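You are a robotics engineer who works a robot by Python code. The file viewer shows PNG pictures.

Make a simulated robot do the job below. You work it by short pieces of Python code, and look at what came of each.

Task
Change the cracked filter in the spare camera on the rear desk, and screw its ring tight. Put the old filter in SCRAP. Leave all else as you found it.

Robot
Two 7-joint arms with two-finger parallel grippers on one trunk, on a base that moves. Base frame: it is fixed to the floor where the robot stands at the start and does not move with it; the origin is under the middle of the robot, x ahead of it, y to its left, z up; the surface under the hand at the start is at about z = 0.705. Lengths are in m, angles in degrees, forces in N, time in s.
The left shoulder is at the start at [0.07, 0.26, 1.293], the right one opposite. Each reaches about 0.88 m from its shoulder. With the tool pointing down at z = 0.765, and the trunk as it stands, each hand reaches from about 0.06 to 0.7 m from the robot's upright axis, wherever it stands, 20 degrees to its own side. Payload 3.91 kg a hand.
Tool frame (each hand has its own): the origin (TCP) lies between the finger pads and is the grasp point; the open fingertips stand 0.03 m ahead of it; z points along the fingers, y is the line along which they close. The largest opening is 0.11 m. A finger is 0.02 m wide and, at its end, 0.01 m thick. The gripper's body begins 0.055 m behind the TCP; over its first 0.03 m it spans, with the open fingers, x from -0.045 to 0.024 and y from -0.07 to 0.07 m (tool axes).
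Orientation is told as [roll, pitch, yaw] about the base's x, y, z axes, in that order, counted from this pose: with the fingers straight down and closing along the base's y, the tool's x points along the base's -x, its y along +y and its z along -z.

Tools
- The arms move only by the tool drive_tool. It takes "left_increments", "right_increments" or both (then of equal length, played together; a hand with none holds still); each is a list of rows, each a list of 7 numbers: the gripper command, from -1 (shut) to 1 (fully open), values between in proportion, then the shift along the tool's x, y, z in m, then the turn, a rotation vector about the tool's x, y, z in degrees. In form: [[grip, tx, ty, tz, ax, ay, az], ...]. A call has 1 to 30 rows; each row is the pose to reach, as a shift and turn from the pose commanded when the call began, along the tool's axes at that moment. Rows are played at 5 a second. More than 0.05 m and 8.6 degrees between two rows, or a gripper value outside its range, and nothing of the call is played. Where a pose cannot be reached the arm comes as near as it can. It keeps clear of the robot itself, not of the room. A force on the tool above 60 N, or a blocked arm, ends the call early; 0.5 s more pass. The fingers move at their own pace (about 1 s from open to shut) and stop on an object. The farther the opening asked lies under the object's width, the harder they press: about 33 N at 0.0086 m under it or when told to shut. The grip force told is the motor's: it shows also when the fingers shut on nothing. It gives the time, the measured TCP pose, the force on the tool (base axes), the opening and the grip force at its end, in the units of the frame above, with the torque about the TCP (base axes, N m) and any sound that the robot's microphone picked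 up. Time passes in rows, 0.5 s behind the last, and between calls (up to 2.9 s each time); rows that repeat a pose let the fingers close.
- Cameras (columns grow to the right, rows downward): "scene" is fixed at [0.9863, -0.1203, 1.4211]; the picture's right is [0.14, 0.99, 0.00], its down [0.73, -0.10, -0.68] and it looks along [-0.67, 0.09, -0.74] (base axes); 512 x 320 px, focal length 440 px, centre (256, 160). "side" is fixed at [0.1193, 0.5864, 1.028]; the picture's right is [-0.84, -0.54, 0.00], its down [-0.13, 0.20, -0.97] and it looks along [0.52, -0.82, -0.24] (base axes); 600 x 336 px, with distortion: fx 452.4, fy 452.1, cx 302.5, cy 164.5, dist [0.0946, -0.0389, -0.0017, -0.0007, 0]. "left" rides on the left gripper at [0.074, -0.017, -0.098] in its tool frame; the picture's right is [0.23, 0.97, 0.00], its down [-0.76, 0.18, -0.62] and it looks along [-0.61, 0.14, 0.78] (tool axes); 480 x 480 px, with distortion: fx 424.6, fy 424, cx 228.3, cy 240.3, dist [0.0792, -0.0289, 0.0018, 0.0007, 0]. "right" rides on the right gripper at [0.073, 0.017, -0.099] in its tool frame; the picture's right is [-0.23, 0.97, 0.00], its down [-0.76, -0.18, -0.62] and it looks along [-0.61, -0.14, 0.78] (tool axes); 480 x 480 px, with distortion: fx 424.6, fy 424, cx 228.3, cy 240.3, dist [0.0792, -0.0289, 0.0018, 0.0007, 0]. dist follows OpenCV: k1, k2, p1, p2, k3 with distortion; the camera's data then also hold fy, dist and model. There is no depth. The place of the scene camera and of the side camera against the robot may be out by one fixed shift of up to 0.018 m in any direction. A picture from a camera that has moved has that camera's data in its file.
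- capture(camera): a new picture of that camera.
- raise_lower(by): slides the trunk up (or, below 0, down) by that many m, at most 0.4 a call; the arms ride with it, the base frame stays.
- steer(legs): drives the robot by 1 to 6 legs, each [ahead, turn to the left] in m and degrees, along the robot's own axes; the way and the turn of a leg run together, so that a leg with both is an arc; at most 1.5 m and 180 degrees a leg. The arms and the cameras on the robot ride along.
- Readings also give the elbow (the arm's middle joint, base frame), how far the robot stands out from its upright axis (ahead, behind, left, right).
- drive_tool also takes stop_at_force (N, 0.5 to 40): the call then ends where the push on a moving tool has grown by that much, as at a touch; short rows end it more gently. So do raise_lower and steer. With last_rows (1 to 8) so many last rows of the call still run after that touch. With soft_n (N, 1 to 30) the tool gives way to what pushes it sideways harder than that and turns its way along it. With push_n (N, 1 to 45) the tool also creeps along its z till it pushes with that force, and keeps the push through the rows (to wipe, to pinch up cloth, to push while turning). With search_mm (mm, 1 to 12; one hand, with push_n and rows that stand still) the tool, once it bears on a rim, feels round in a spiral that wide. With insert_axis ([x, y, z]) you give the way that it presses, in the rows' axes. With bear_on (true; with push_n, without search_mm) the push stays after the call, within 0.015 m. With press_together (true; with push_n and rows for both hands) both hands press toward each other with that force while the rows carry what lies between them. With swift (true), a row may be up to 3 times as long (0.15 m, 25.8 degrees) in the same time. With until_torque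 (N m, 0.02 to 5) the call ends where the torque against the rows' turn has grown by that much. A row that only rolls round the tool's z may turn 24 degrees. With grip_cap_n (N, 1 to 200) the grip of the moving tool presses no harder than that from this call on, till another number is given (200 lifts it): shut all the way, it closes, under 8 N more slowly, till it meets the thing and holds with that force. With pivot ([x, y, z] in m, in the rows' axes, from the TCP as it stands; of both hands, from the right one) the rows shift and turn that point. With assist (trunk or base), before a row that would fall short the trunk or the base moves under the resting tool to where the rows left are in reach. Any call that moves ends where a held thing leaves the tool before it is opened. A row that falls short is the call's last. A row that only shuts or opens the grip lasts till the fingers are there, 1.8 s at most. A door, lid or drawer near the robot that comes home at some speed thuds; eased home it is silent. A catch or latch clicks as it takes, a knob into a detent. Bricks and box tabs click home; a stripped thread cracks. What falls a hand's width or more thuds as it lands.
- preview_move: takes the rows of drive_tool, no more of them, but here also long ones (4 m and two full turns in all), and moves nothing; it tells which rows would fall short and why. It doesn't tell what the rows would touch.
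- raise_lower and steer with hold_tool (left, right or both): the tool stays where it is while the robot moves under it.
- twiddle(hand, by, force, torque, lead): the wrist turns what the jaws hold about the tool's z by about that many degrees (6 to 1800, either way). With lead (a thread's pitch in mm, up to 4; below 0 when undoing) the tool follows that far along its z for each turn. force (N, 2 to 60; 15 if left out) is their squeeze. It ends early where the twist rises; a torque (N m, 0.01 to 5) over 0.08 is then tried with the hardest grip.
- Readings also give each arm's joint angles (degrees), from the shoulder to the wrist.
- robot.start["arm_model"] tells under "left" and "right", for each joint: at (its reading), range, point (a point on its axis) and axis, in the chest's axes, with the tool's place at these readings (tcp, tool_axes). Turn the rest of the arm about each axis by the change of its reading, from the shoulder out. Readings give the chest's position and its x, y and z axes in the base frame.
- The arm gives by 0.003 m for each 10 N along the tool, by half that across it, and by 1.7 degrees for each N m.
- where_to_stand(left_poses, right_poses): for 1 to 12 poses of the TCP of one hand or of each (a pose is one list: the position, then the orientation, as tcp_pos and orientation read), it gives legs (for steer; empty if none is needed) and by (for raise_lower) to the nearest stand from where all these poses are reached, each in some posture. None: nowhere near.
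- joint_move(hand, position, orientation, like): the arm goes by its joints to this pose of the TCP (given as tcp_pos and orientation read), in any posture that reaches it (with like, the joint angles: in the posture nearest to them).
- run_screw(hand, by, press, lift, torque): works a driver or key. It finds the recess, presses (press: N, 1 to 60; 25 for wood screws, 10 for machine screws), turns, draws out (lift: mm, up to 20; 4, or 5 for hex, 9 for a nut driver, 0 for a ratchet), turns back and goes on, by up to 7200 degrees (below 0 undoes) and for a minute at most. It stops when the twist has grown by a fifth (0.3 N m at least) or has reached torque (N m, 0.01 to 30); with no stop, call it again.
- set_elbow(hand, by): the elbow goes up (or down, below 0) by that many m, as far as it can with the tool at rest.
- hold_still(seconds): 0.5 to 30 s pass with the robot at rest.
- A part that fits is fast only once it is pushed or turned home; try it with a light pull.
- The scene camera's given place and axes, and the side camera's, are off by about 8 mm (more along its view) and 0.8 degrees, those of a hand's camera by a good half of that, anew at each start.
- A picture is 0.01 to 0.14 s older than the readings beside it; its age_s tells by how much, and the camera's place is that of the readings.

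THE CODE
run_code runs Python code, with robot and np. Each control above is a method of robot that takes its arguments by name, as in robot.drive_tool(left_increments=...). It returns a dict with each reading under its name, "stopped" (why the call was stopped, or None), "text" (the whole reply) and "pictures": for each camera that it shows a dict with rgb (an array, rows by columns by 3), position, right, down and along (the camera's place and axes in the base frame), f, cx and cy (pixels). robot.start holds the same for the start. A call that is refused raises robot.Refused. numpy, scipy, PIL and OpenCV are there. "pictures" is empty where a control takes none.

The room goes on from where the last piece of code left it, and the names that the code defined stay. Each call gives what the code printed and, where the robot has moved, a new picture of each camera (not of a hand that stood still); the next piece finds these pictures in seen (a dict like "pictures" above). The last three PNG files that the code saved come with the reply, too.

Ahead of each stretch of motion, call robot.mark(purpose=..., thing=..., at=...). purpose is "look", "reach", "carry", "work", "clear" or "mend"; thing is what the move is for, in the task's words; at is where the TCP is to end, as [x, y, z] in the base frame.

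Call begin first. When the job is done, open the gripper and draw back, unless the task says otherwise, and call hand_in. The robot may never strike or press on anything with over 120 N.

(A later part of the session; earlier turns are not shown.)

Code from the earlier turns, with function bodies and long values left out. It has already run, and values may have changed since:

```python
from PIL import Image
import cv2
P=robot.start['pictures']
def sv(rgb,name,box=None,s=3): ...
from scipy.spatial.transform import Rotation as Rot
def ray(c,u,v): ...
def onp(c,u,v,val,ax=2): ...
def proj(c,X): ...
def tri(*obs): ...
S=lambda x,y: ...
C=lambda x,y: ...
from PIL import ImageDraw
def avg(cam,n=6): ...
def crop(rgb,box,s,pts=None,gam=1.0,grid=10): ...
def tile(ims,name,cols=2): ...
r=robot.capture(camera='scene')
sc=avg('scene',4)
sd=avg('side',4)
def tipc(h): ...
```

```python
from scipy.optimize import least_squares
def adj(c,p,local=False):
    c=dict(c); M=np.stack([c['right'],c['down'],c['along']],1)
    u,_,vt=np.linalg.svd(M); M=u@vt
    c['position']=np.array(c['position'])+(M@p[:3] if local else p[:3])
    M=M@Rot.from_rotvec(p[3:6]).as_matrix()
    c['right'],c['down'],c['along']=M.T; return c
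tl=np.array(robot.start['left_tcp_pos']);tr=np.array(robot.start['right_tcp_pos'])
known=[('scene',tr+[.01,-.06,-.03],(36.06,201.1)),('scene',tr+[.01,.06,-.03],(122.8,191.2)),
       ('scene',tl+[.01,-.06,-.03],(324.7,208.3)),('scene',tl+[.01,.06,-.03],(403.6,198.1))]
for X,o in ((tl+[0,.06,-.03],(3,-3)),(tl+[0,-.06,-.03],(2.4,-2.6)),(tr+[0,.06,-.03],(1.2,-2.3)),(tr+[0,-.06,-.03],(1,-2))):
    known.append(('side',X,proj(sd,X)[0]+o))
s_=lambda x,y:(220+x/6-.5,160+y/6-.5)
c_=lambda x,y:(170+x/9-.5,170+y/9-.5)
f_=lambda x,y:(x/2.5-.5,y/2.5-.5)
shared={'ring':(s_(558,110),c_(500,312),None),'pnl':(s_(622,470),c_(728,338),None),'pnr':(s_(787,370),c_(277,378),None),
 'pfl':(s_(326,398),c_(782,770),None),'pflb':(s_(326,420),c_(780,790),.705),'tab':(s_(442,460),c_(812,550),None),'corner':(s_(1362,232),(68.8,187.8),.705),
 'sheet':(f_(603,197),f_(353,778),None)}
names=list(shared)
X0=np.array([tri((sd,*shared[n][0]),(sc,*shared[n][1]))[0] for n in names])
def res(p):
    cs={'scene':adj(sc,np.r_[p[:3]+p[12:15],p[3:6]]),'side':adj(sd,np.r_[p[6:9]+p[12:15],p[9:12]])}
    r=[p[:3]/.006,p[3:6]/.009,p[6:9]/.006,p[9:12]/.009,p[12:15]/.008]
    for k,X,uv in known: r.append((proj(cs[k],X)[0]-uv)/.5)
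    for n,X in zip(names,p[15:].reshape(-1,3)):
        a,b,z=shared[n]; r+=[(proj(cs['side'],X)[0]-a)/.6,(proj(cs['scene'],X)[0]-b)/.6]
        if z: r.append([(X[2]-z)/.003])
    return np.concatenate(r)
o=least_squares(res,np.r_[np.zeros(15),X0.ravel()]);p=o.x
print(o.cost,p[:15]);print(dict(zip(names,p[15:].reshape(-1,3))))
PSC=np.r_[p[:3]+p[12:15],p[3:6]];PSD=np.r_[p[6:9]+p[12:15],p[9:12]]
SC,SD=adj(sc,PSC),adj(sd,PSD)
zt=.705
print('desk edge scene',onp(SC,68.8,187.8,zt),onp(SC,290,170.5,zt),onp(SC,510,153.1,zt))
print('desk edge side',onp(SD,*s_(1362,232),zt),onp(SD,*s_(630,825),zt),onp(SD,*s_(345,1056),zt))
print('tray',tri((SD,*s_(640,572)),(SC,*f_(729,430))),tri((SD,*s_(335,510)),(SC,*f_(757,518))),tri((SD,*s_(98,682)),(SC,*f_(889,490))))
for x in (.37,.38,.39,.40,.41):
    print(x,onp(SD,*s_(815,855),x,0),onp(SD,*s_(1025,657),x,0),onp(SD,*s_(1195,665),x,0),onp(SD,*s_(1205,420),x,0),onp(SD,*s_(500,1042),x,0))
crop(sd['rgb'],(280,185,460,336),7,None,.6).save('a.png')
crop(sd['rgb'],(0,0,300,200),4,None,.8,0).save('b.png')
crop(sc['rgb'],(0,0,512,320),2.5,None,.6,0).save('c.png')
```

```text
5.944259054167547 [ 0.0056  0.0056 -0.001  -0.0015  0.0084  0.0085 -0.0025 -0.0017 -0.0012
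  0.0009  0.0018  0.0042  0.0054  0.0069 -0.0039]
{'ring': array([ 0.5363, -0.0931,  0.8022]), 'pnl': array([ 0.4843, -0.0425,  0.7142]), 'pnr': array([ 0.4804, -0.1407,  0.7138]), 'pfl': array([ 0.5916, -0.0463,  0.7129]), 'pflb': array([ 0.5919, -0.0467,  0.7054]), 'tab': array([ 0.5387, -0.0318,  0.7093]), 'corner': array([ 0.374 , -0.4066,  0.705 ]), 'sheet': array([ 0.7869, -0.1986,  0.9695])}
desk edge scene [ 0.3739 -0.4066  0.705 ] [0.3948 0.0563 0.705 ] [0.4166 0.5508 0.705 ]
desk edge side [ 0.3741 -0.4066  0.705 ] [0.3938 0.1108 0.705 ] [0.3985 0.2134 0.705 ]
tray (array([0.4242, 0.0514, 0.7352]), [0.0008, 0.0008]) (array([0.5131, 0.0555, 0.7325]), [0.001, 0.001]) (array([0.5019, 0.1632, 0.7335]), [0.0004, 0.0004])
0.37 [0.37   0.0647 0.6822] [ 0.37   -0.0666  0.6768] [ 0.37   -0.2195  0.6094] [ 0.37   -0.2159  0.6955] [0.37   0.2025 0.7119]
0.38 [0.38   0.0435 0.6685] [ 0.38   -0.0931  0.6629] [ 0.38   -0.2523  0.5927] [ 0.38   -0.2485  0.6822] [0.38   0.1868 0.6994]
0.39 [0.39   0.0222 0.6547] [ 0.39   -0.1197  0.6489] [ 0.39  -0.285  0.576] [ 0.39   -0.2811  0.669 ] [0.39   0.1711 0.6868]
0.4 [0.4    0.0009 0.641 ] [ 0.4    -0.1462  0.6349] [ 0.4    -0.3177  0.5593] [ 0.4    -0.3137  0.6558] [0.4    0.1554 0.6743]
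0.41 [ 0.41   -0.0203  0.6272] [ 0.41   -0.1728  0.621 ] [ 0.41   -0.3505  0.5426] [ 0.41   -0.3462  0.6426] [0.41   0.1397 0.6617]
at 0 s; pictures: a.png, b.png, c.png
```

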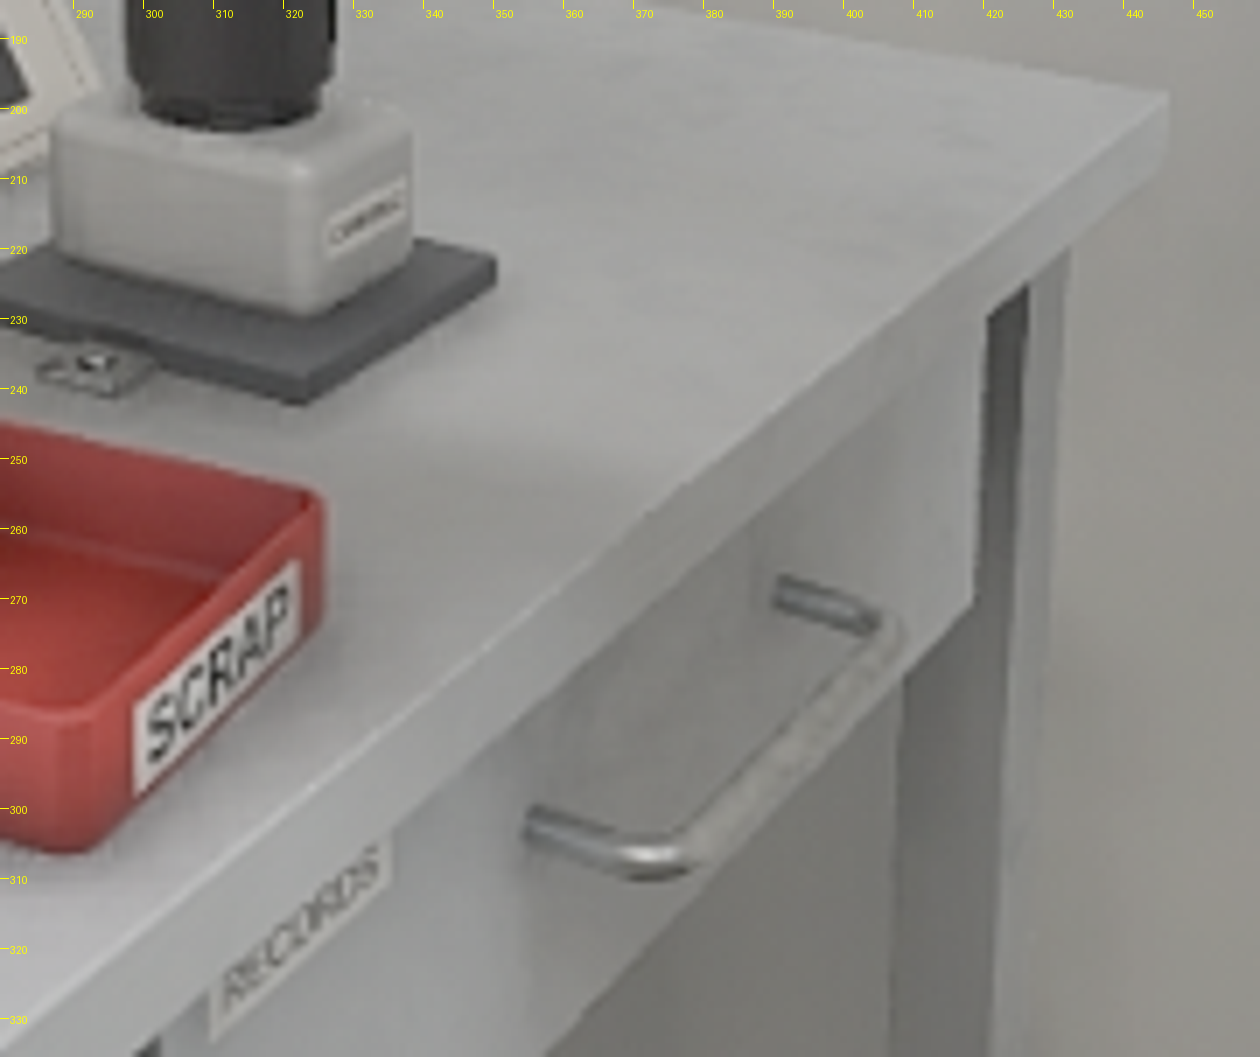

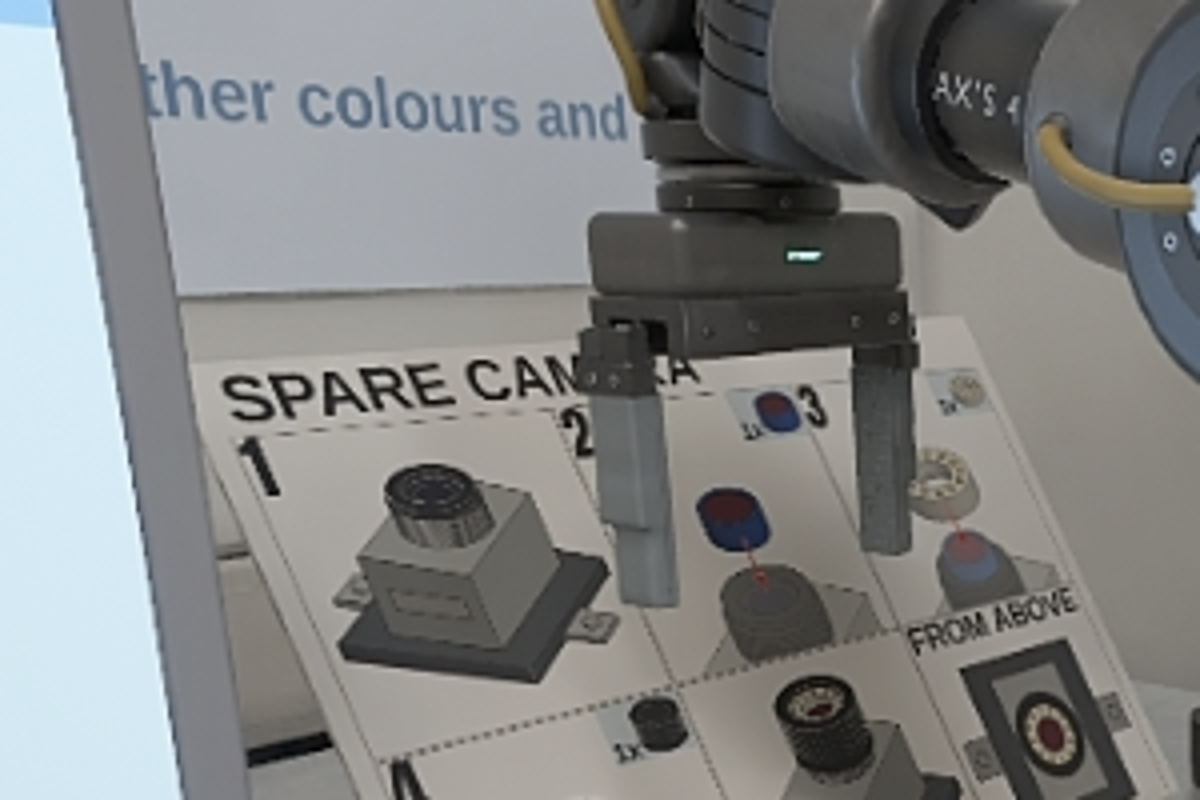

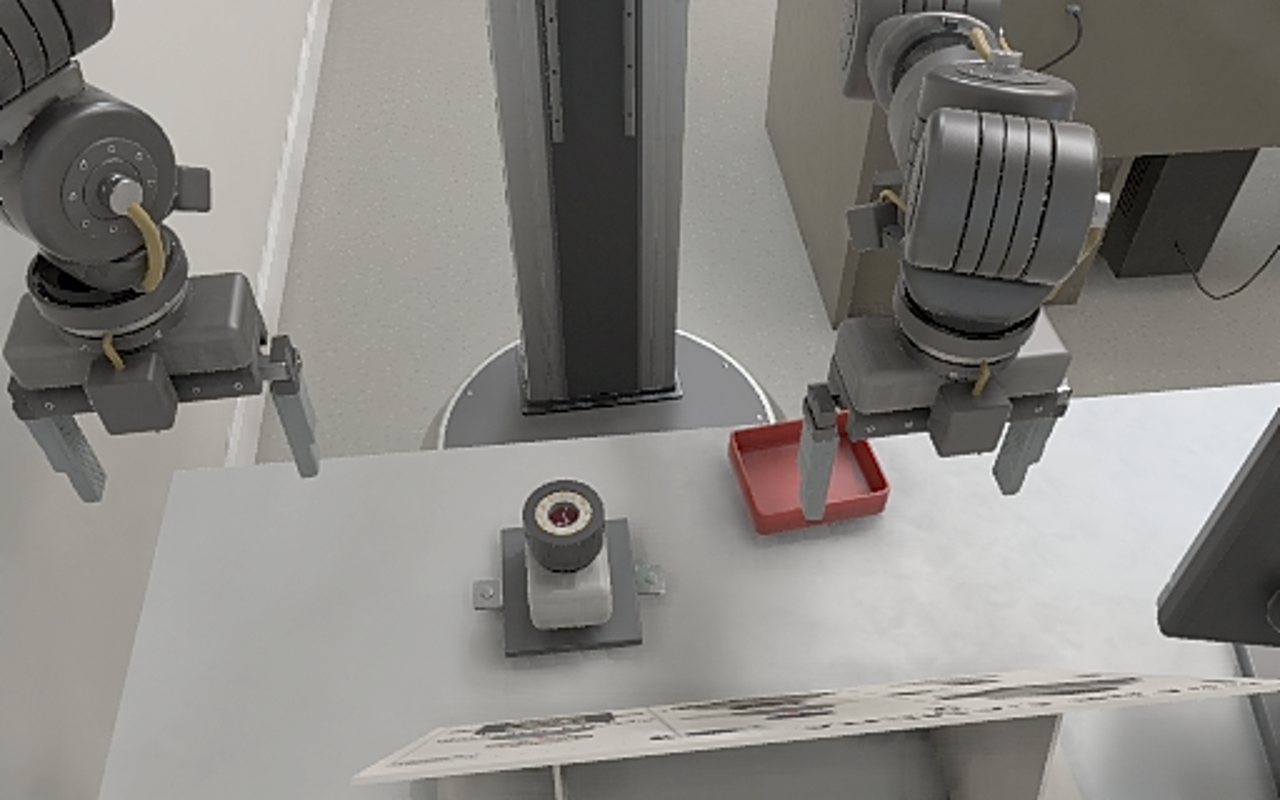

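```python
print('wall',onp(SC,98,184,0),onp(SC,131,5,0),'other desk',onp(SC,333,129,0),onp(SC,307,50,0))
print('monitor',tri((SD,70,247),(SC,463,250)))
R0=np.diag([-1.,1,-1])
def RM(o): return Rot.from_euler('xyz',o,degrees=True).as_matrix()@R0
def OR(R): return Rot.from_matrix(R@R0.T).as_euler('xyz',degrees=True)
ST=dict(robot.start); GR={'left':1.,'right':1.}
def upd(r,show=True):
    global ST
    ST.update({k:v for k,v in r.items() if k!='pictures'})
    if show: print(r['text'])
    return r
def pose(h): return np.array(ST[h+'_tcp_pos'],float),RM(ST[h+'_orientation'])
def g_of(w): return float(np.clip(w/.055-1,-1,1))
from scipy.interpolate import PchipInterpolator
def plan(h,wps,v=.035,w=7.,n=None,ease=True):
    """wps: list of (pos, R or None, grip or None); smooth path -> rows"""
    p0,Ra=pose(h); ps=[p0];rv=[np.zeros(3)];gs=[GR[h]]
    for p_,R_,g_ in wps:
        ps.append(np.array(p_,float)); rv.append(rv[-1] if R_ is None else Rot.from_matrix(Ra.T@R_).as_rotvec(degrees=True)); gs.append(gs[-1] if g_ is None else g_)
    ps=np.array(ps);rv=np.array(rv)
    seg=np.maximum(np.maximum(np.linalg.norm(np.diff(ps,axis=0),axis=1)/v,np.linalg.norm(np.diff(rv,axis=0),axis=1)/w),.3)
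    T=np.r_[0,np.cumsum(seg)]
    f=PchipInterpolator(T,np.c_[gs,(ps-p0)@Ra,rv])
    if n is None: n=int(min(30,max(2,np.ceil(T[-1]*(1.25 if ease else 1)))))
    s=np.arange(1,n+1)/n
    if ease: s=.5*s+.5*(3*s*s-2*s**3)
    rows=f(s*T[-1]); rows[:,0]=np.clip(rows[:,0],-1,1)
    return rows.tolist()
def run(show=True,**kw):
    a={}
    for h in ('left','right'):
        if h in kw: a[h+'_increments']=kw.pop(h)
    r=robot.drive_tool(**a,**kw)
    for h in ('left','right'):
        if h+'_increments' in a: GR[h]=a[h+'_increments'][-1][0]
    return upd(r,show)
def prev(**kw):
    print(robot.preview_move(**{h+'_increments':v for h,v in kw.items()})['text'])
rows=plan('left',[([.42,.22,.90],RM([0,0,12]),.5),([.25,.28,.84],RM([0,0,20]),.2)])
prev(left=rows)
def Rhandle(sgn,lean): return Rot.from_euler('z',-2.35,degrees=True).as_matrix()@Rot.from_euler('y',-lean,degrees=True).as_matrix()@RM([0,0,90*sgn])
for sgn in (1,-1):
  for lean in (20,40):
    for y in (.36,-.07):
        print(sgn,lean,y,Rhandle(sgn,lean)[:,2]); prev(left=plan('left',[([.25,.28,.84],RM([0,0,20]),.2),([.37,y,.64],Rhandle(sgn,lean),0),([.15,y,.64],None,0)]))
```

```text
wall [-0.247  -0.5855 -0.    ] [-1.7414 -0.5122  0.    ] other desk [-0.4249  0.4688  0.    ] [-1.0763  0.4947  0.    ]
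monitor (array([0.6712, 0.2863, 0.78  ]), [0.0008, 0.0008])
left hand would fall short: row 2, 3, 4, 5, 6, 7, 8, 9, 10, 11, 12, 13, 14, 15, 16 (row 2: the arm would meet the robot's body; short by 0.017 m and 1.0 degrees; another posture of the arm reaches the last pose; with assist the robot looks for a place from which the rows are in reach)
1 20 0.36 [ 0.3417 -0.014  -0.9397]
left hand would fall short: row 1, 2, 3, 4, 5, 6, 7, 8, 9, 10, 11, 12, 13, 14, 15, 16, 17, 18, 19, 20, 21, 22, 23, 24, 25, 26, 27, 28, 29, 30 (row 1: the arm would meet the robot's body; short by 0.007 m and 0.0 degrees; another posture of the arm reaches the last pose; with assist the robot looks for a place from which the rows are in reach)
1 20 -0.07 [ 0.3417 -0.014  -0.9397]
left hand would fall short: row 1, 2, 3, 4, 5, 6, 7, 8, 9, 10, 11, 12, 13, 14, 15, 16, 17 (row 1: joint 6 at its end (1 is at the shoulder); short by 0.01 m and 0.0 degrees; another posture of the arm reaches the last pose; with assist the robot looks for a place from which the rows are in reach)
1 40 0.36 [ 0.6422 -0.0264 -0.766 ]
left hand would fall short: row 1, 2, 3, 4, 5, 6, 7, 8, 9, 10, 11, 12, 13, 14, 15, 16, 17, 18, 19, 20, 21, 22, 23, 24, 25, 26, 27, 28, 29, 30 (row 1: the arm would meet the robot's body; short by 0.007 m and 0.0 degrees; another posture of the arm reaches the last pose; with assist the robot looks for a place from which the rows are in reach)
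1 40 -0.07 [ 0.6422 -0.0264 -0.766 ]
left hand would fall short: row 1, 2, 3, 4, 5, 6, 7, 8, 9, 10, 11, 12, 13, 14, 15, 16, 26, 27, 28, 29, 30 (row 1: joint 6 at its end (1 is at the shoulder); short by 0.01 m and 0.0 degrees; no clear posture reaches the last pose from here; it does with the base -0.1 m ahead and 0.0 to the left and the trunk moved by -0.15; it does with the tool turned by [-8.0, 11.0, -7.0] degrees about the base axes; with assist the robot looks for a place from which the rows are in reach)
-1 20 0.36 [ 0.3417 -0.014  -0.9397]
left hand would fall short: row 1, 2, 3, 4, 5, 6, 7, 8, 9, 10, 11, 12, 13, 14, 15, 16, 17, 18, 19, 20, 21, 22, 23, 24, 25, 26, 27, 28, 29, 30 (row 1: the arm would meet the robot's body; short by 0.004 m and 0.0 degrees; another posture of the arm reaches the last pose; with assist the robot looks for a place from which the rows are in reach)
-1 20 -0.07 [ 0.3417 -0.014  -0.9397]
left hand would fall short: row 1, 2, 3, 4, 5, 6, 7, 8, 9, 10, 11, 12, 13, 14, 15, 16, 17, 18, 19, 20, 21, 22, 23, 24, 25, 26, 27, 28, 29, 30 (row 1: the arm would meet the robot's body; short by 0.006 m and 1.0 degrees; another posture of the arm reaches the last pose; with assist the robot looks for a place from which the rows are in reach)
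-1 40 0.36 [ 0.6422 -0.0264 -0.766 ]
left hand would fall short: row 1, 2, 3, 4, 5, 6, 7, 8, 9, 10, 11, 12, 13, 14, 15, 16, 17, 18, 19, 20, 21, 22, 23, 24, 25, 26, 27, 28, 29, 30 (row 1: the arm would meet the robot's body; short by 0.004 m and 0.0 degrees; another posture of the arm reaches the last pose; with assist the robot looks for a place from which the rows are in reach)
-1 40 -0.07 [ 0.6422 -0.0264 -0.766 ]
left hand would fall short: row 1, 2, 3, 4, 5, 6, 7, 8, 9, 10, 11, 12, 13, 14, 15, 16, 17, 27, 28, 29, 30 (row 1: the arm would meet the robot's body; short by 0.006 m and 1.0 degrees; no clear posture reaches the last pose from here; it does with the base -0.1 m ahead and 0.0 to the left and the trunk moved by -0.15; it does with the tool turned by [-8.0, 11.0, -7.0] degrees about the base axes; with assist the robot looks for a place from which the rows are in reach)
at 0 s; pictures: scene, side
```

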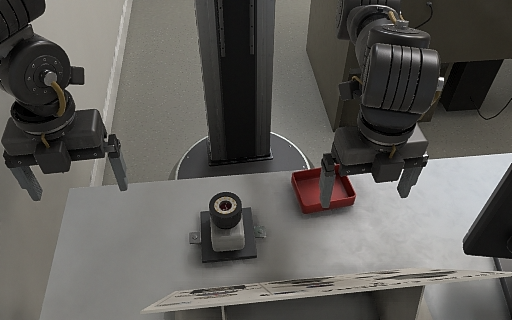

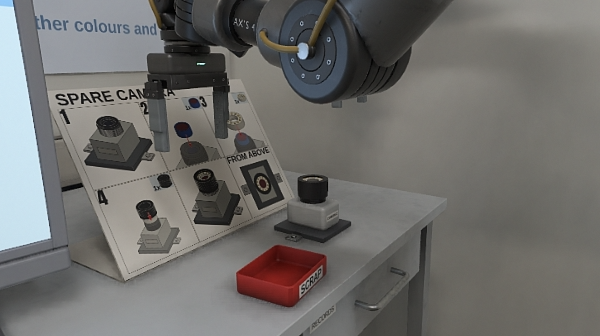

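```python
AM=robot.start['arm_model']
def fk(h,q,chest=None):
    m=AM[h]; R=np.eye(3);t=np.zeros(3);pts=[]
    for i in range(7):
        a=np.array(m['axis'][i]);a/=np.linalg.norm(a);p=np.array(m['point'][i])
        pts.append(R@p+t)
        Ri=Rot.from_rotvec(a*np.radians(q[i]-m['at'][i])).as_matrix()
        t=R@(p-Ri@p)+t;R=R@Ri
    c=np.array(ST['chest position'] if chest is None else chest);A=np.array(ST['chest axes']).T
    return c+A@(R@np.array(m['tcp'])+t),A@R@np.array(m['tool_axes']).T,np.array(pts)@A.T+c
def ik(h,p,R,q0,wq=.00002,chest=None,mid=0):
    rg=np.array(AM[h]['range']);q0=np.clip(q0,rg[:,0]+1,rg[:,1]-1)
    def f(q):
        a,B,_=fk(h,q,chest)
        return np.r_[a-p,.3*Rot.from_matrix(B@R.T).as_rotvec(),wq*(q-q0),mid*((q-rg.mean(1))/(np.diff(rg)[:,0]/2))**3]
    o=least_squares(f,q0,bounds=(rg[:,0],rg[:,1]),x_scale=30); return o.x,np.linalg.norm(o.fun[:6])
print(robot.preview_move(left_increments=[[1,0,0,.02,0,0,0]]))
rng=np.random.default_rng(0)
def sols(h,p,R,n=8,chest=None):
    rg=np.array(AM[h]['range']);out=[]
    for k in range(n):
        q,e=ik(h,np.array(p),R,rng.uniform(rg[:,0],rg[:,1])*.6,0,chest,.003)
        if e<.002 and not any(np.abs(q-a).max()<5 for a in out): out.append(q); print('  ',q.round(0),'elbow',fk(h,q,chest)[2][3].round(2))
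for nm,h,p,R in [('look','left',[.25,.28,.84],RM([0,0,20])),('cam','left',[.536,-.093,.80],RM([0,0,0])),('cam','right',[.536,-.093,.80],RM([0,0,0])),
  ('h','left',[.36,-.07,.65],Rhandle(-1,20)),('h','left',[.16,-.07,.65],Rhandle(-1,20)),('h','right',[.36,-.07,.65],Rhandle(1,20)),('h','right',[.16,-.07,.65],Rhandle(1,20)),('start','left',tl,RM([0,0,0]))]:
    print(nm,h,p);sols(h,p,R)
print('trunk',onp(SC,*f_(523,412),.3),onp(SC,*f_(682,397),.3),onp(SC,*f_(523,412),.25),onp(SC,*f_(682,397),.25))
```

```text
{'stopped': None, 'text': 'every row is in reach', 'every row is in reach': '', 'pictures': {}}
look left [0.25, 0.28, 0.84]
   [ -14.   30.  -32.  136.   45. -113.   18.] elbow [0.01 0.44 0.96]
   [  71.   42. -123.  137.  -66.  -43. -160.] elbow [0.35 0.49 1.18]
cam left [0.536, -0.093, 0.8]
   [ 45. -22. -30.  34. -43. -79.  78.] elbow [0.33 0.11 1.07]
cam right [0.536, -0.093, 0.8]
   [  25.   -7.  -25.   75.   23. -101.    3.] elbow [ 0.25 -0.2   0.97]
   [  69.    7. -101.   64.  -69.  -13.  147.] elbow [ 0.42 -0.28  1.15]
h left [0.36, -0.07, 0.65]
   [ 22.  -3. -82.  66.  -4. -68.  -7.] elbow [0.21 0.21 0.95]
h left [0.16, -0.07, 0.65]
   [   9.   -3. -109.   75.   48.  -77.  -30.] elbow [0.12 0.21 0.92]
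h right [0.36, -0.07, 0.65]
   [ 13.  15. -71.  85.   5. -69. -21.] elbow [ 0.16 -0.33  0.93]
h right [0.16, -0.07, 0.65]
   [  30.   10. -122.   96.  -27.  -82.   61.] elbow [ 0.24 -0.3   0.96]
   [-22.   7. -63.  93.  59. -49. -82.] elbow [-0.06 -0.28  0.94]
start left [0.6224 0.1102 0.9214]
   [  42.   -8.  -21.   68.   23. -111.   -1.] elbow [0.34 0.2  1.03]
   [  87.    3. -112.   54.  -70.   10.  144.] elbow [0.45 0.25 1.26]
trunk [-0.0166 -0.1189  0.3   ] [-0.0121  0.1004  0.3   ] [-0.0621 -0.1194  0.25  ] [-0.0573  0.1098  0.25  ]
at 0 s; pictures: scene, side
```

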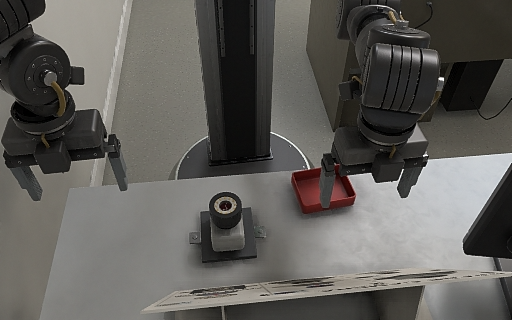

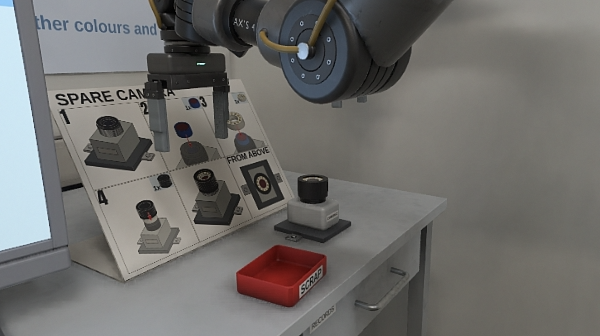

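```python
def RL(yaw,lean): return Rot.from_euler('y',-lean,degrees=True).as_matrix()@RM([0,0,yaw])
W=[([.50,.15,.86],RL(3,14),1),([.36,.20,.80],RL(8,18),1),([.21,.22,.76],RL(15,18),1)]
prev(left=plan('left',W))
q=np.array(ST['left_joint angles'])
for p,R,g in W:
    q,e=ik('left',np.array(p),R,q);print(q.round(0),e,fk('left',q)[2][3])
for sgn in (1,-1):
  for lean in (20,):
    for y in (.36,-.07):
        print(sgn,lean,y); prev(left=plan('left',W+[([.36,y,.65],Rhandle(sgn,lean),0),([.15,y,.65],None,0)]))
def simcam(h,p,R):
    c0=P[h];p0=np.array(robot.start[h+'_tcp_pos']);Rr=R@RM(robot.start[h+'_orientation']).T
    c=dict(c0);c['position']=p+Rr@(c0['position']-p0)
    for k in ('right','down','along'): c[k]=Rr@c0[k]
    return c
c=simcam('left',np.array(W[-1][0]),W[-1][1])
print(proj(c,[[.41+.04*y,y,z] for z in (.67,.62) for y in (0,.1,.2,.35,.5,.6)]))
print(proj(SC,[sd['position']]))
```

```text
every row is in reach
[  12.   -2.  -14.  105.  -10. -104.   27.] 5.552298129618319e-06 [0.1789 0.2379 0.9309]
[-12.  10. -18. 122.  -9. -90.  37.] 6.753229207555597e-06 [0.0206 0.3188 0.9215]
[  43.   39. -120.  128.  -28.  -82.  156.] 0.0002717232880804655 [0.2669 0.4774 1.0541]
1 20 0.36
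every row is in reach
1 20 -0.07
every row is in reach
-1 20 0.36
left hand would fall short: row 15 (row 15: joint 3, 7 at its end (1 is at the shoulder); short by 0.027 m and 10.0 degrees; another posture of the arm reaches the last pose; with assist the robot looks for a place from which the rows are in reach)
-1 20 -0.07
every row is in reach
[[-225.9306  136.7761]
 [ -41.2044  206.3985]
 [ 101.2485  260.2626]
 [ 263.5331  323.1127]
 [ 391.1096  373.7946]
 [ 463.6502  402.9145]
 [-169.0369   86.6179]
 [  -6.9012  156.1728]
 [ 120.3306  210.918 ]
 [ 268.573   275.154 ]
 [ 387.0518  326.883 ]
 [ 455.1634  356.7355]]
[[515.7759 -51.9804]]
at 0 s; pictures: scene, side
```

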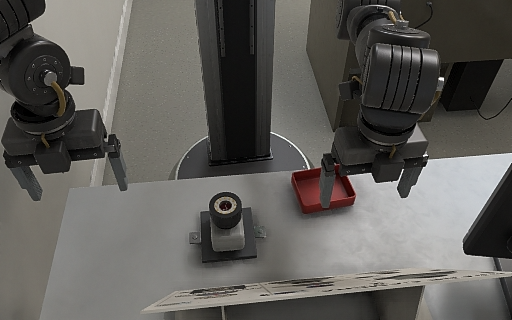

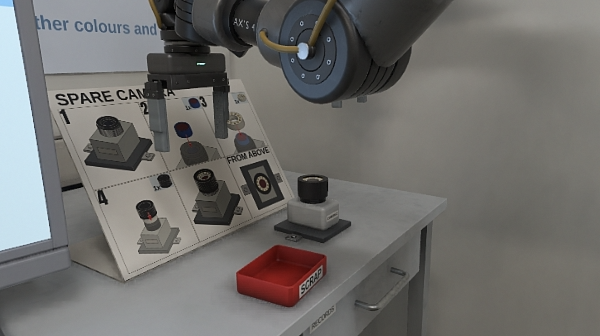

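```python
for p,R in [([.2,.2,.73],RL(5,28)),([.2,.2,.72],RL(0,30)),([.18,.22,.72],RL(0,30))]:
    W=[([.50,.15,.86],RL(0,14),1),([.36,.19,.80],RL(0,22),1),(p,R,1)]
    prev(left=plan('left',W))
    c=simcam('left',np.array(p),R)
    print(proj(c,[[.41+.04*y,y,z] for z in (.67,.62) for y in (0,.1,.2,.35,.5,.6)]).round(0).tolist())
    for sgn,y in ((1,.36),(-1,.36),(-1,-.07)):
        prev(left=plan('left',W+[([.36,y,.65],Rhandle(sgn,25),0),([.15,y,.65],None,0)]))
```

```text
every row is in reach
[[-125.0, 200.0], [33.0, 238.0], [165.0, 270.0], [329.0, 312.0], [471.0, 348.0], [557.0, 370.0], [-91.0, 141.0], [55.0, 182.0], [177.0, 216.0], [332.0, 260.0], [466.0, 298.0], [548.0, 321.0]]
left hand would fall short: row 14, 15, 16, 17, 18, 19, 20 (row 14: joint 3, 7 at its end (1 is at the shoulder); short by 0.007 m and 1.0 degrees; another posture of the arm reaches the last pose; with assist the robot looks for a place from which the rows are in reach)
left hand would fall short: row 14, 15, 16, 17, 18, 19, 20, 21, 22, 23, 24, 25, 26, 27, 28, 29, 30 (row 14: joint 3, 7 at its end (1 is at the shoulder); short by 0.01 m and 2.0 degrees; another posture of the arm reaches the last pose; with assist the robot looks for a place from which the rows are in reach)
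every row is in reach
every row is in reach
[[-100.0, 227.0], [52.0, 253.0], [182.0, 276.0], [352.0, 307.0], [506.0, 336.0], [601.0, 354.0], [-73.0, 166.0], [69.0, 195.0], [191.0, 220.0], [352.0, 253.0], [499.0, 283.0], [590.0, 302.0]]
left hand would fall short: row 14, 15, 16, 17, 18, 19, 20, 21 (row 14: joint 3, 7 at its end (1 is at the shoulder); short by 0.009 m and 1.0 degrees; another posture of the arm reaches the last pose; with assist the robot looks for a place from which the rows are in reach)
left hand would fall short: row 14, 15, 16, 17, 18, 19, 20, 21, 22, 23, 24, 25, 26, 27, 28, 29, 30 (row 14: joint 3, 7 at its end (1 is at the shoulder); short by 0.01 m and 2.0 degrees; another posture of the arm reaches the last pose; with assist the robot looks for a place from which the rows are in reach)
every row is in reach
left hand would fall short: row 17, 18 (row 17: joint 3, 7 at its end (1 is at the shoulder); short by 0.011 m and 1.0 degrees; another posture of the arm reaches the last pose; with assist the robot looks for a place from which the rows are in reach)
[[-117.0, 232.0], [30.0, 257.0], [156.0, 278.0], [321.0, 308.0], [470.0, 335.0], [562.0, 353.0], [-90.0, 174.0], [47.0, 201.0], [166.0, 225.0], [323.0, 256.0], [464.0, 285.0], [553.0, 303.0]]
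left hand would fall short: row 13, 14, 15, 16, 17, 18, 19, 20, 21, 22, 23, 24 (row 13: joint 3, 7 at its end (1 is at the shoulder); short by 0.012 m and 1.0 degrees; another posture of the arm reaches the last pose; with assist the robot looks for a place from which the rows are in reach)
left hand would fall short: row 13, 14, 15, 16, 17, 18, 19, 20, 21, 22, 23, 24, 25, 26, 27, 28, 29, 30 (row 13: joint 3, 7 at its end (1 is at the shoulder); short by 0.019 m and 1.0 degrees; another posture of the arm reaches the last pose; with assist the robot looks for a place from which the rows are in reach)
left hand would fall short: row 13, 14 (row 13: joint 3, 7 at its end (1 is at the shoulder); short by 0.02 m and 1.0 degrees; the last pose is in reach with the trunk moved by -0.05 m; with assist the robot looks for a place from which the rows are in reach)
at 0 s; pictures: scene, side
```

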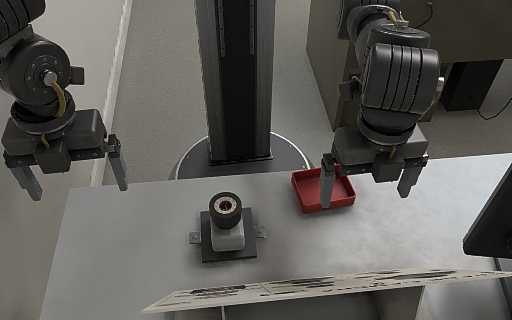

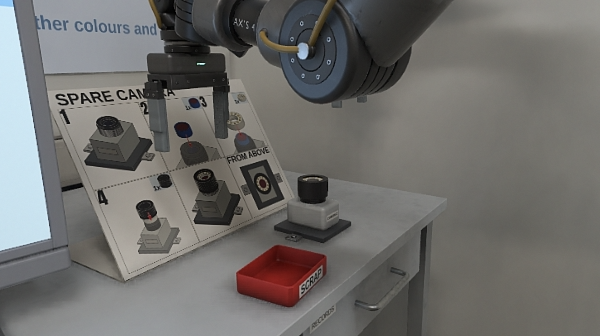

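```python
for p,R in [([.24,.2,.72],RL(0,28)),([.25,.22,.72],RL(0,26)),([.24,.26,.72],RL(-15,28))]:
    W=[([.50,.15,.86],RL(0,14),1),([.36,.19,.80],RL(0,22),1),(p,R,1)]
    prev(left=plan('left',W))
    c=simcam('left',np.array(p),R)
    print(proj(c,[[.41+.04*y,y,z] for z in (.67,.62) for y in (0,.1,.2,.35,.5,.6)]).round(0).tolist())
    for sgn,y in ((1,.36),(-1,.36),(-1,-.07)):
        prev(left=plan('left',W+[([.36,y,.65],Rhandle(sgn,20),0),([.15,y,.65],None,0)]))
```

```text
every row is in reach
[[-136.0, 212.0], [39.0, 243.0], [186.0, 270.0], [375.0, 305.0], [545.0, 338.0], [649.0, 358.0], [-101.0, 146.0], [59.0, 180.0], [195.0, 209.0], [373.0, 246.0], [533.0, 280.0], [632.0, 300.0]]
left hand would fall short: row 14, 15, 16, 17 (row 14: joint 3, 7 at its end (1 is at the shoulder); short by 0.015 m and 3.0 degrees; another posture of the arm reaches the last pose; with assist the robot looks for a place from which the rows are in reach)
left hand would fall short: row 14, 15, 16, 17, 18, 19, 20, 21, 22, 23, 24, 25, 26, 27, 28, 29, 30 (row 14: joint 3, 7 at its end (1 is at the shoulder); short by 0.019 m and 5.0 degrees; another posture of the arm reaches the last pose; with assist the robot looks for a place from which the rows are in reach)
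every row is in reach
every row is in reach
[[-188.0, 208.0], [0.0, 241.0], [157.0, 269.0], [356.0, 306.0], [533.0, 340.0], [641.0, 360.0], [-146.0, 140.0], [25.0, 176.0], [169.0, 207.0], [354.0, 246.0], [520.0, 280.0], [622.0, 302.0]]
left hand would fall short: row 13, 14, 15, 16, 17 (row 13: joint 3, 7 at its end (1 is at the shoulder); short by 0.017 m and 1.0 degrees; another posture of the arm reaches the last pose; with assist the robot looks for a place from which the rows are in reach)
left hand would fall short: row 12, 13, 14, 15, 16 (row 12: joint 3 at its end (1 is at the shoulder); short by 0.02 m and 1.0 degrees; another posture of the arm reaches the last pose; with assist the robot looks for a place from which the rows are in reach)
every row is in reach
every row is in reach
[[-141.0, 280.0], [9.0, 277.0], [151.0, 275.0], [357.0, 273.0], [570.0, 272.0], [716.0, 272.0], [-118.0, 216.0], [22.0, 215.0], [155.0, 214.0], [348.0, 212.0], [548.0, 210.0], [684.0, 209.0]]
every row is in reach
every row is in reach
every row is in reach
at 0 s; pictures: scene, side
```

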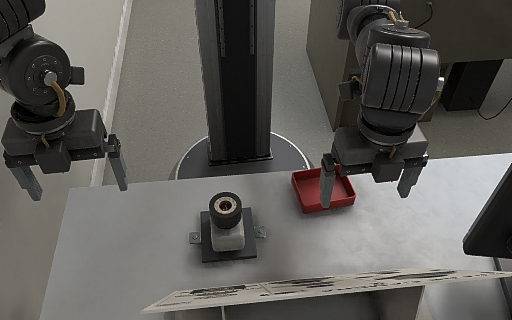

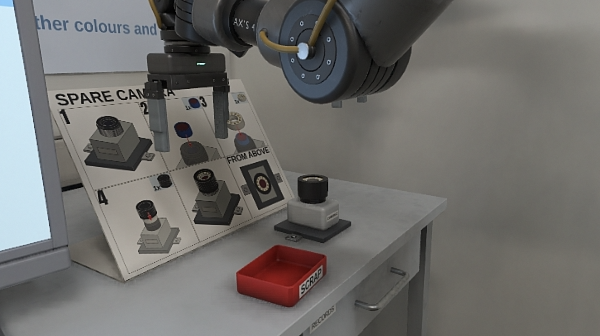

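```python
robot.mark(purpose='reach',thing='desk drawer, for the new filter',at=[.24,.26,.72])
W=[([.50,.15,.86],RL(-3,14),1),([.36,.20,.80],RL(-8,22),1),([.24,.26,.72],RL(-15,28),1)]
rows=plan('left',W); prev(left=rows)
r=run(left=rows)
L1=avg('left',3); L1['tcp']=pose('left')
sv(np.rot90(L1['rgb'],2),'a.png',None,2)
```

```text
every row is in reach
time_s: 4.5
left_tcp_pos: [0.2403, 0.2593, 0.7201]
left_orientation: [7.7, -27.2, -17.0]
left_force: [0.6, -0.2, -0.1]
left_wrist_torque: [0.0, 0.02, -0.03]
left_width: 0.11
left_finger_force: 0.1
left_joint angles: [22.4, 43.4, -120.0, 115.4, 67.0, -62.1, 34.1]
left_elbow: [0.1671, 0.5013, 1.0146]
right_tcp_pos: [0.567, -0.3003, 0.9458]
right_orientation: [0.0, -0.1, -0.1]
right_force: [0.3, 0.7, -0.1]
right_wrist_torque: [0.0, 0.0, -0.02]
right_width: 0.1102
right_finger_force: 0.0
right_joint angles: [81.1, 35.2, -90.2, 81.8, -83.6, -6.4, 136.2]
right_elbow: [0.3917, -0.4513, 1.239]
left joints allow a turn about the tool's z of: [210.0, -150.0]
trunk travel left (down, up): [-0.803, 0.137]
robot x, y, heading: [0.0024, -0.001, -0.0]
stands out: [0.631, 0.284, 0.579, 0.523]
chest position: [-0.0014, -0.0005, 1.2934]
chest axes: [[1.0, -0.0001, -0.0001], [0.0001, 1.0, -0.0001], [0.0001, 0.0001, 1.0]]
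at 4 s; pictures: scene, left, side, a.png
```

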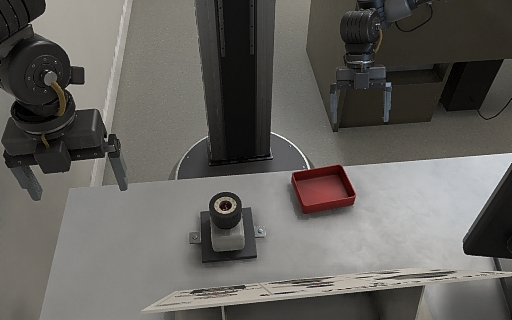

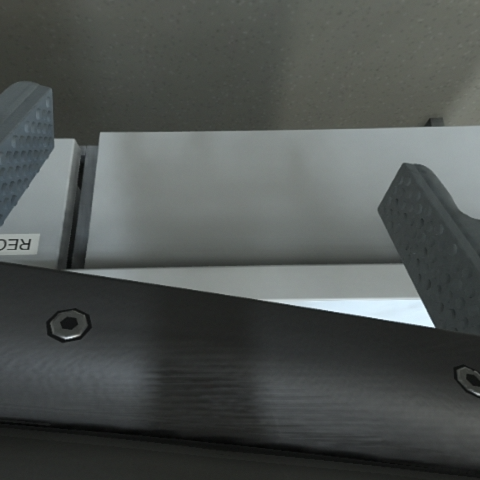

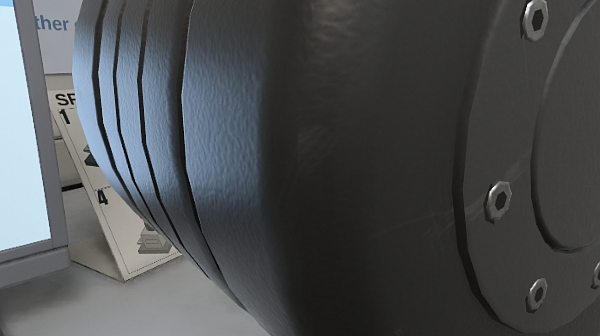

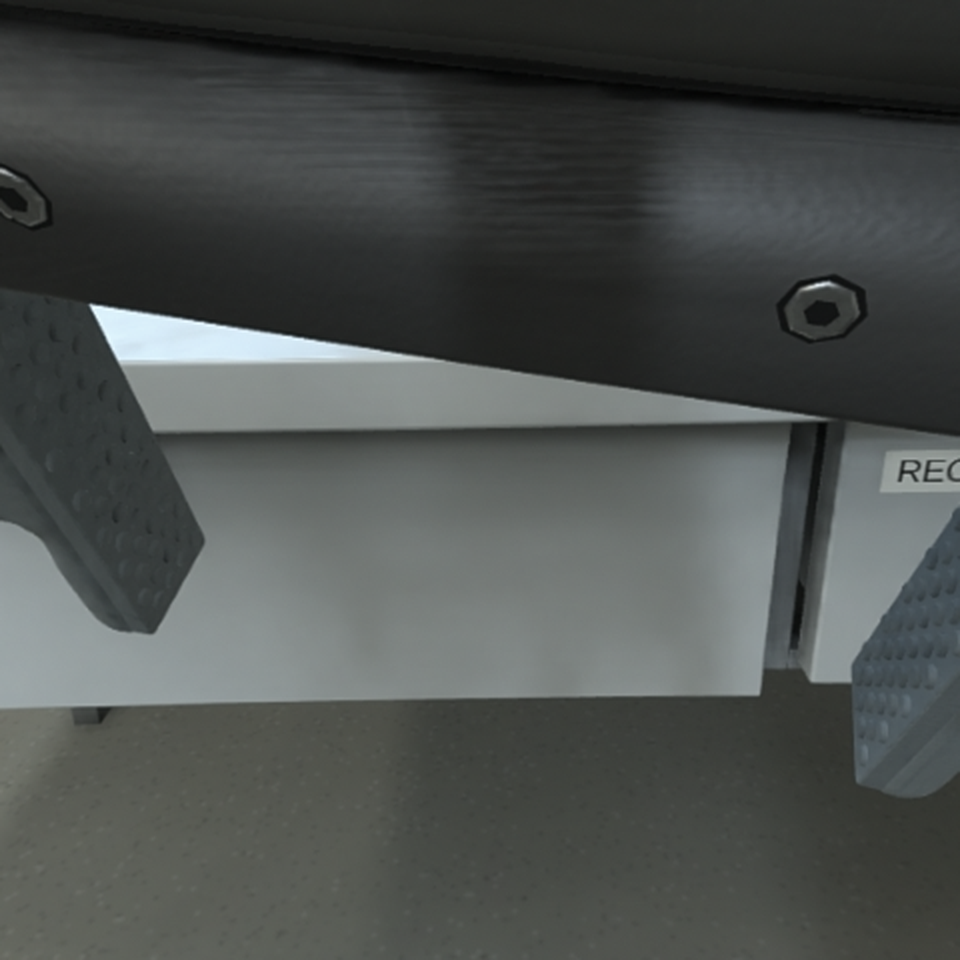

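```python
X,e=tri((L1,39,234),(SD,309.9,333.1));print(X,e)
ang=np.radians(-2.35); N=np.array([np.cos(ang),np.sin(ang),0]); T_=np.array([-np.sin(ang),np.cos(ang),0])
def onn(c,u,v,n,d):
    o,r=ray(c,u,v); return o+r*(d-o@n)/(r@n)
print('edge d',np.array([.3938,.1108,0])@N,'front d',X@N)
print('desk edge from hand',onp(L1,300,298.5,.705),onp(L1,420,297.5,.705))
d=X@N
q7=lambda x,y:(280+x/7-.5,185+y/7-.5)
A=onn(SD,*q7(530,822),N,d);B=onn(SD,*q7(778,592),N,d);print('posts',A,B)
zb=(A[2]+B[2])/2
b1=onp(SD,*q7(715,830),zb);b2=onp(SD,*q7(870,668),zb);print('bar',b1,b2,b1@N,b2@N)
print('drawer corners',onn(L1,75,139,N,d),onn(SD,*q7(973,603),N,d))
crop(L1['rgb'],(0,120,120,280),6,None,.7).save('a.png')
```

```text
[0.4174 0.1114 0.6391] [0.0033, 0.0033]
edge d 0.38892559721347864 front d 0.4124896667725048
desk edge from hand [0.3656 0.2962 0.705 ] [0.3673 0.3631 0.705 ]
posts [ 0.4119 -0.0238  0.625 ] [ 0.4061 -0.1641  0.6256]
bar [ 0.3739 -0.0435  0.6253] [ 0.3708 -0.1376  0.6253] 0.37536253071673986 0.3761011852362959
drawer corners [0.4181 0.1289 0.5501] [ 0.3999 -0.3162  0.5593]
at 4 s; pictures: a.png
```

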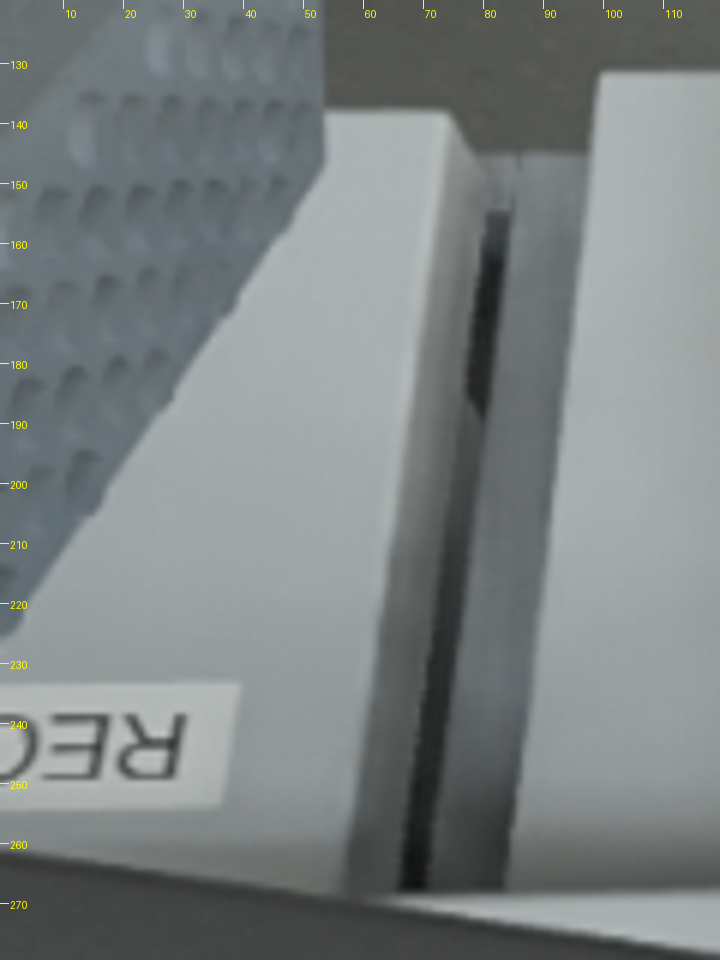

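```python
L0=dict(P['left']);L0['tcp']=(tl,RM(robot.start['left_orientation']))
R_0=avg('right',3);R_0['tcp']=pose('right')
def tips(c,w=.11):
    p,R=c['tcp'];return [p+R@[a*.01,s*w/2,.03] for s in (-1,1) for a in (-1,1)]
print(proj(L1,tips(L1)),proj(L0,tips(L0)),proj(R_0,tips(R_0)))
for c in (L0,L1,R_0): print(c['tcp'][1].T@(c['position']-c['tcp'][0]))
tile([crop(L1['rgb'],(0,60,100,180),5,proj(L1,tips(L1)),.7),crop(L1['rgb'],(350,130,450,250),5,proj(L1,tips(L1)),.7),
      crop(R_0['rgb'],(0,150,100,270),5,proj(R_0,tips(R_0)),.7),crop(R_0['rgb'],(360,70,460,190),5,proj(R_0,tips(R_0)),.7)],'a.png')
s1=avg('scene',3)
p,R=L1['tcp'];pts=[p+R@[a*.01,s*b,.03] for s in (-1,1) for a in (-1,1) for b in (.055,.065)]
crop(s1['rgb'],(315,80,405,145),10,proj(SC,pts),.6).save('b.png')
```

```text
[[ 62.0354 174.1617]
 [ 60.9542 118.1394]
 [365.925  232.6251]
 [390.9599 187.6984]] [[ 64.6219 175.6442]
 [ 63.9211 121.2069]
 [361.8151 233.458 ]
 [385.9732 189.5917]] [[ 88.2316 231.6411]
 [ 63.2959 186.9745]
 [389.083  173.3304]
 [389.6414 117.755 ]]
[ 0.0751 -0.0171 -0.0994]
[ 0.073  -0.0173 -0.0967]
[ 0.073   0.0185 -0.0982]
at 4 s; pictures: a.png, b.png
```

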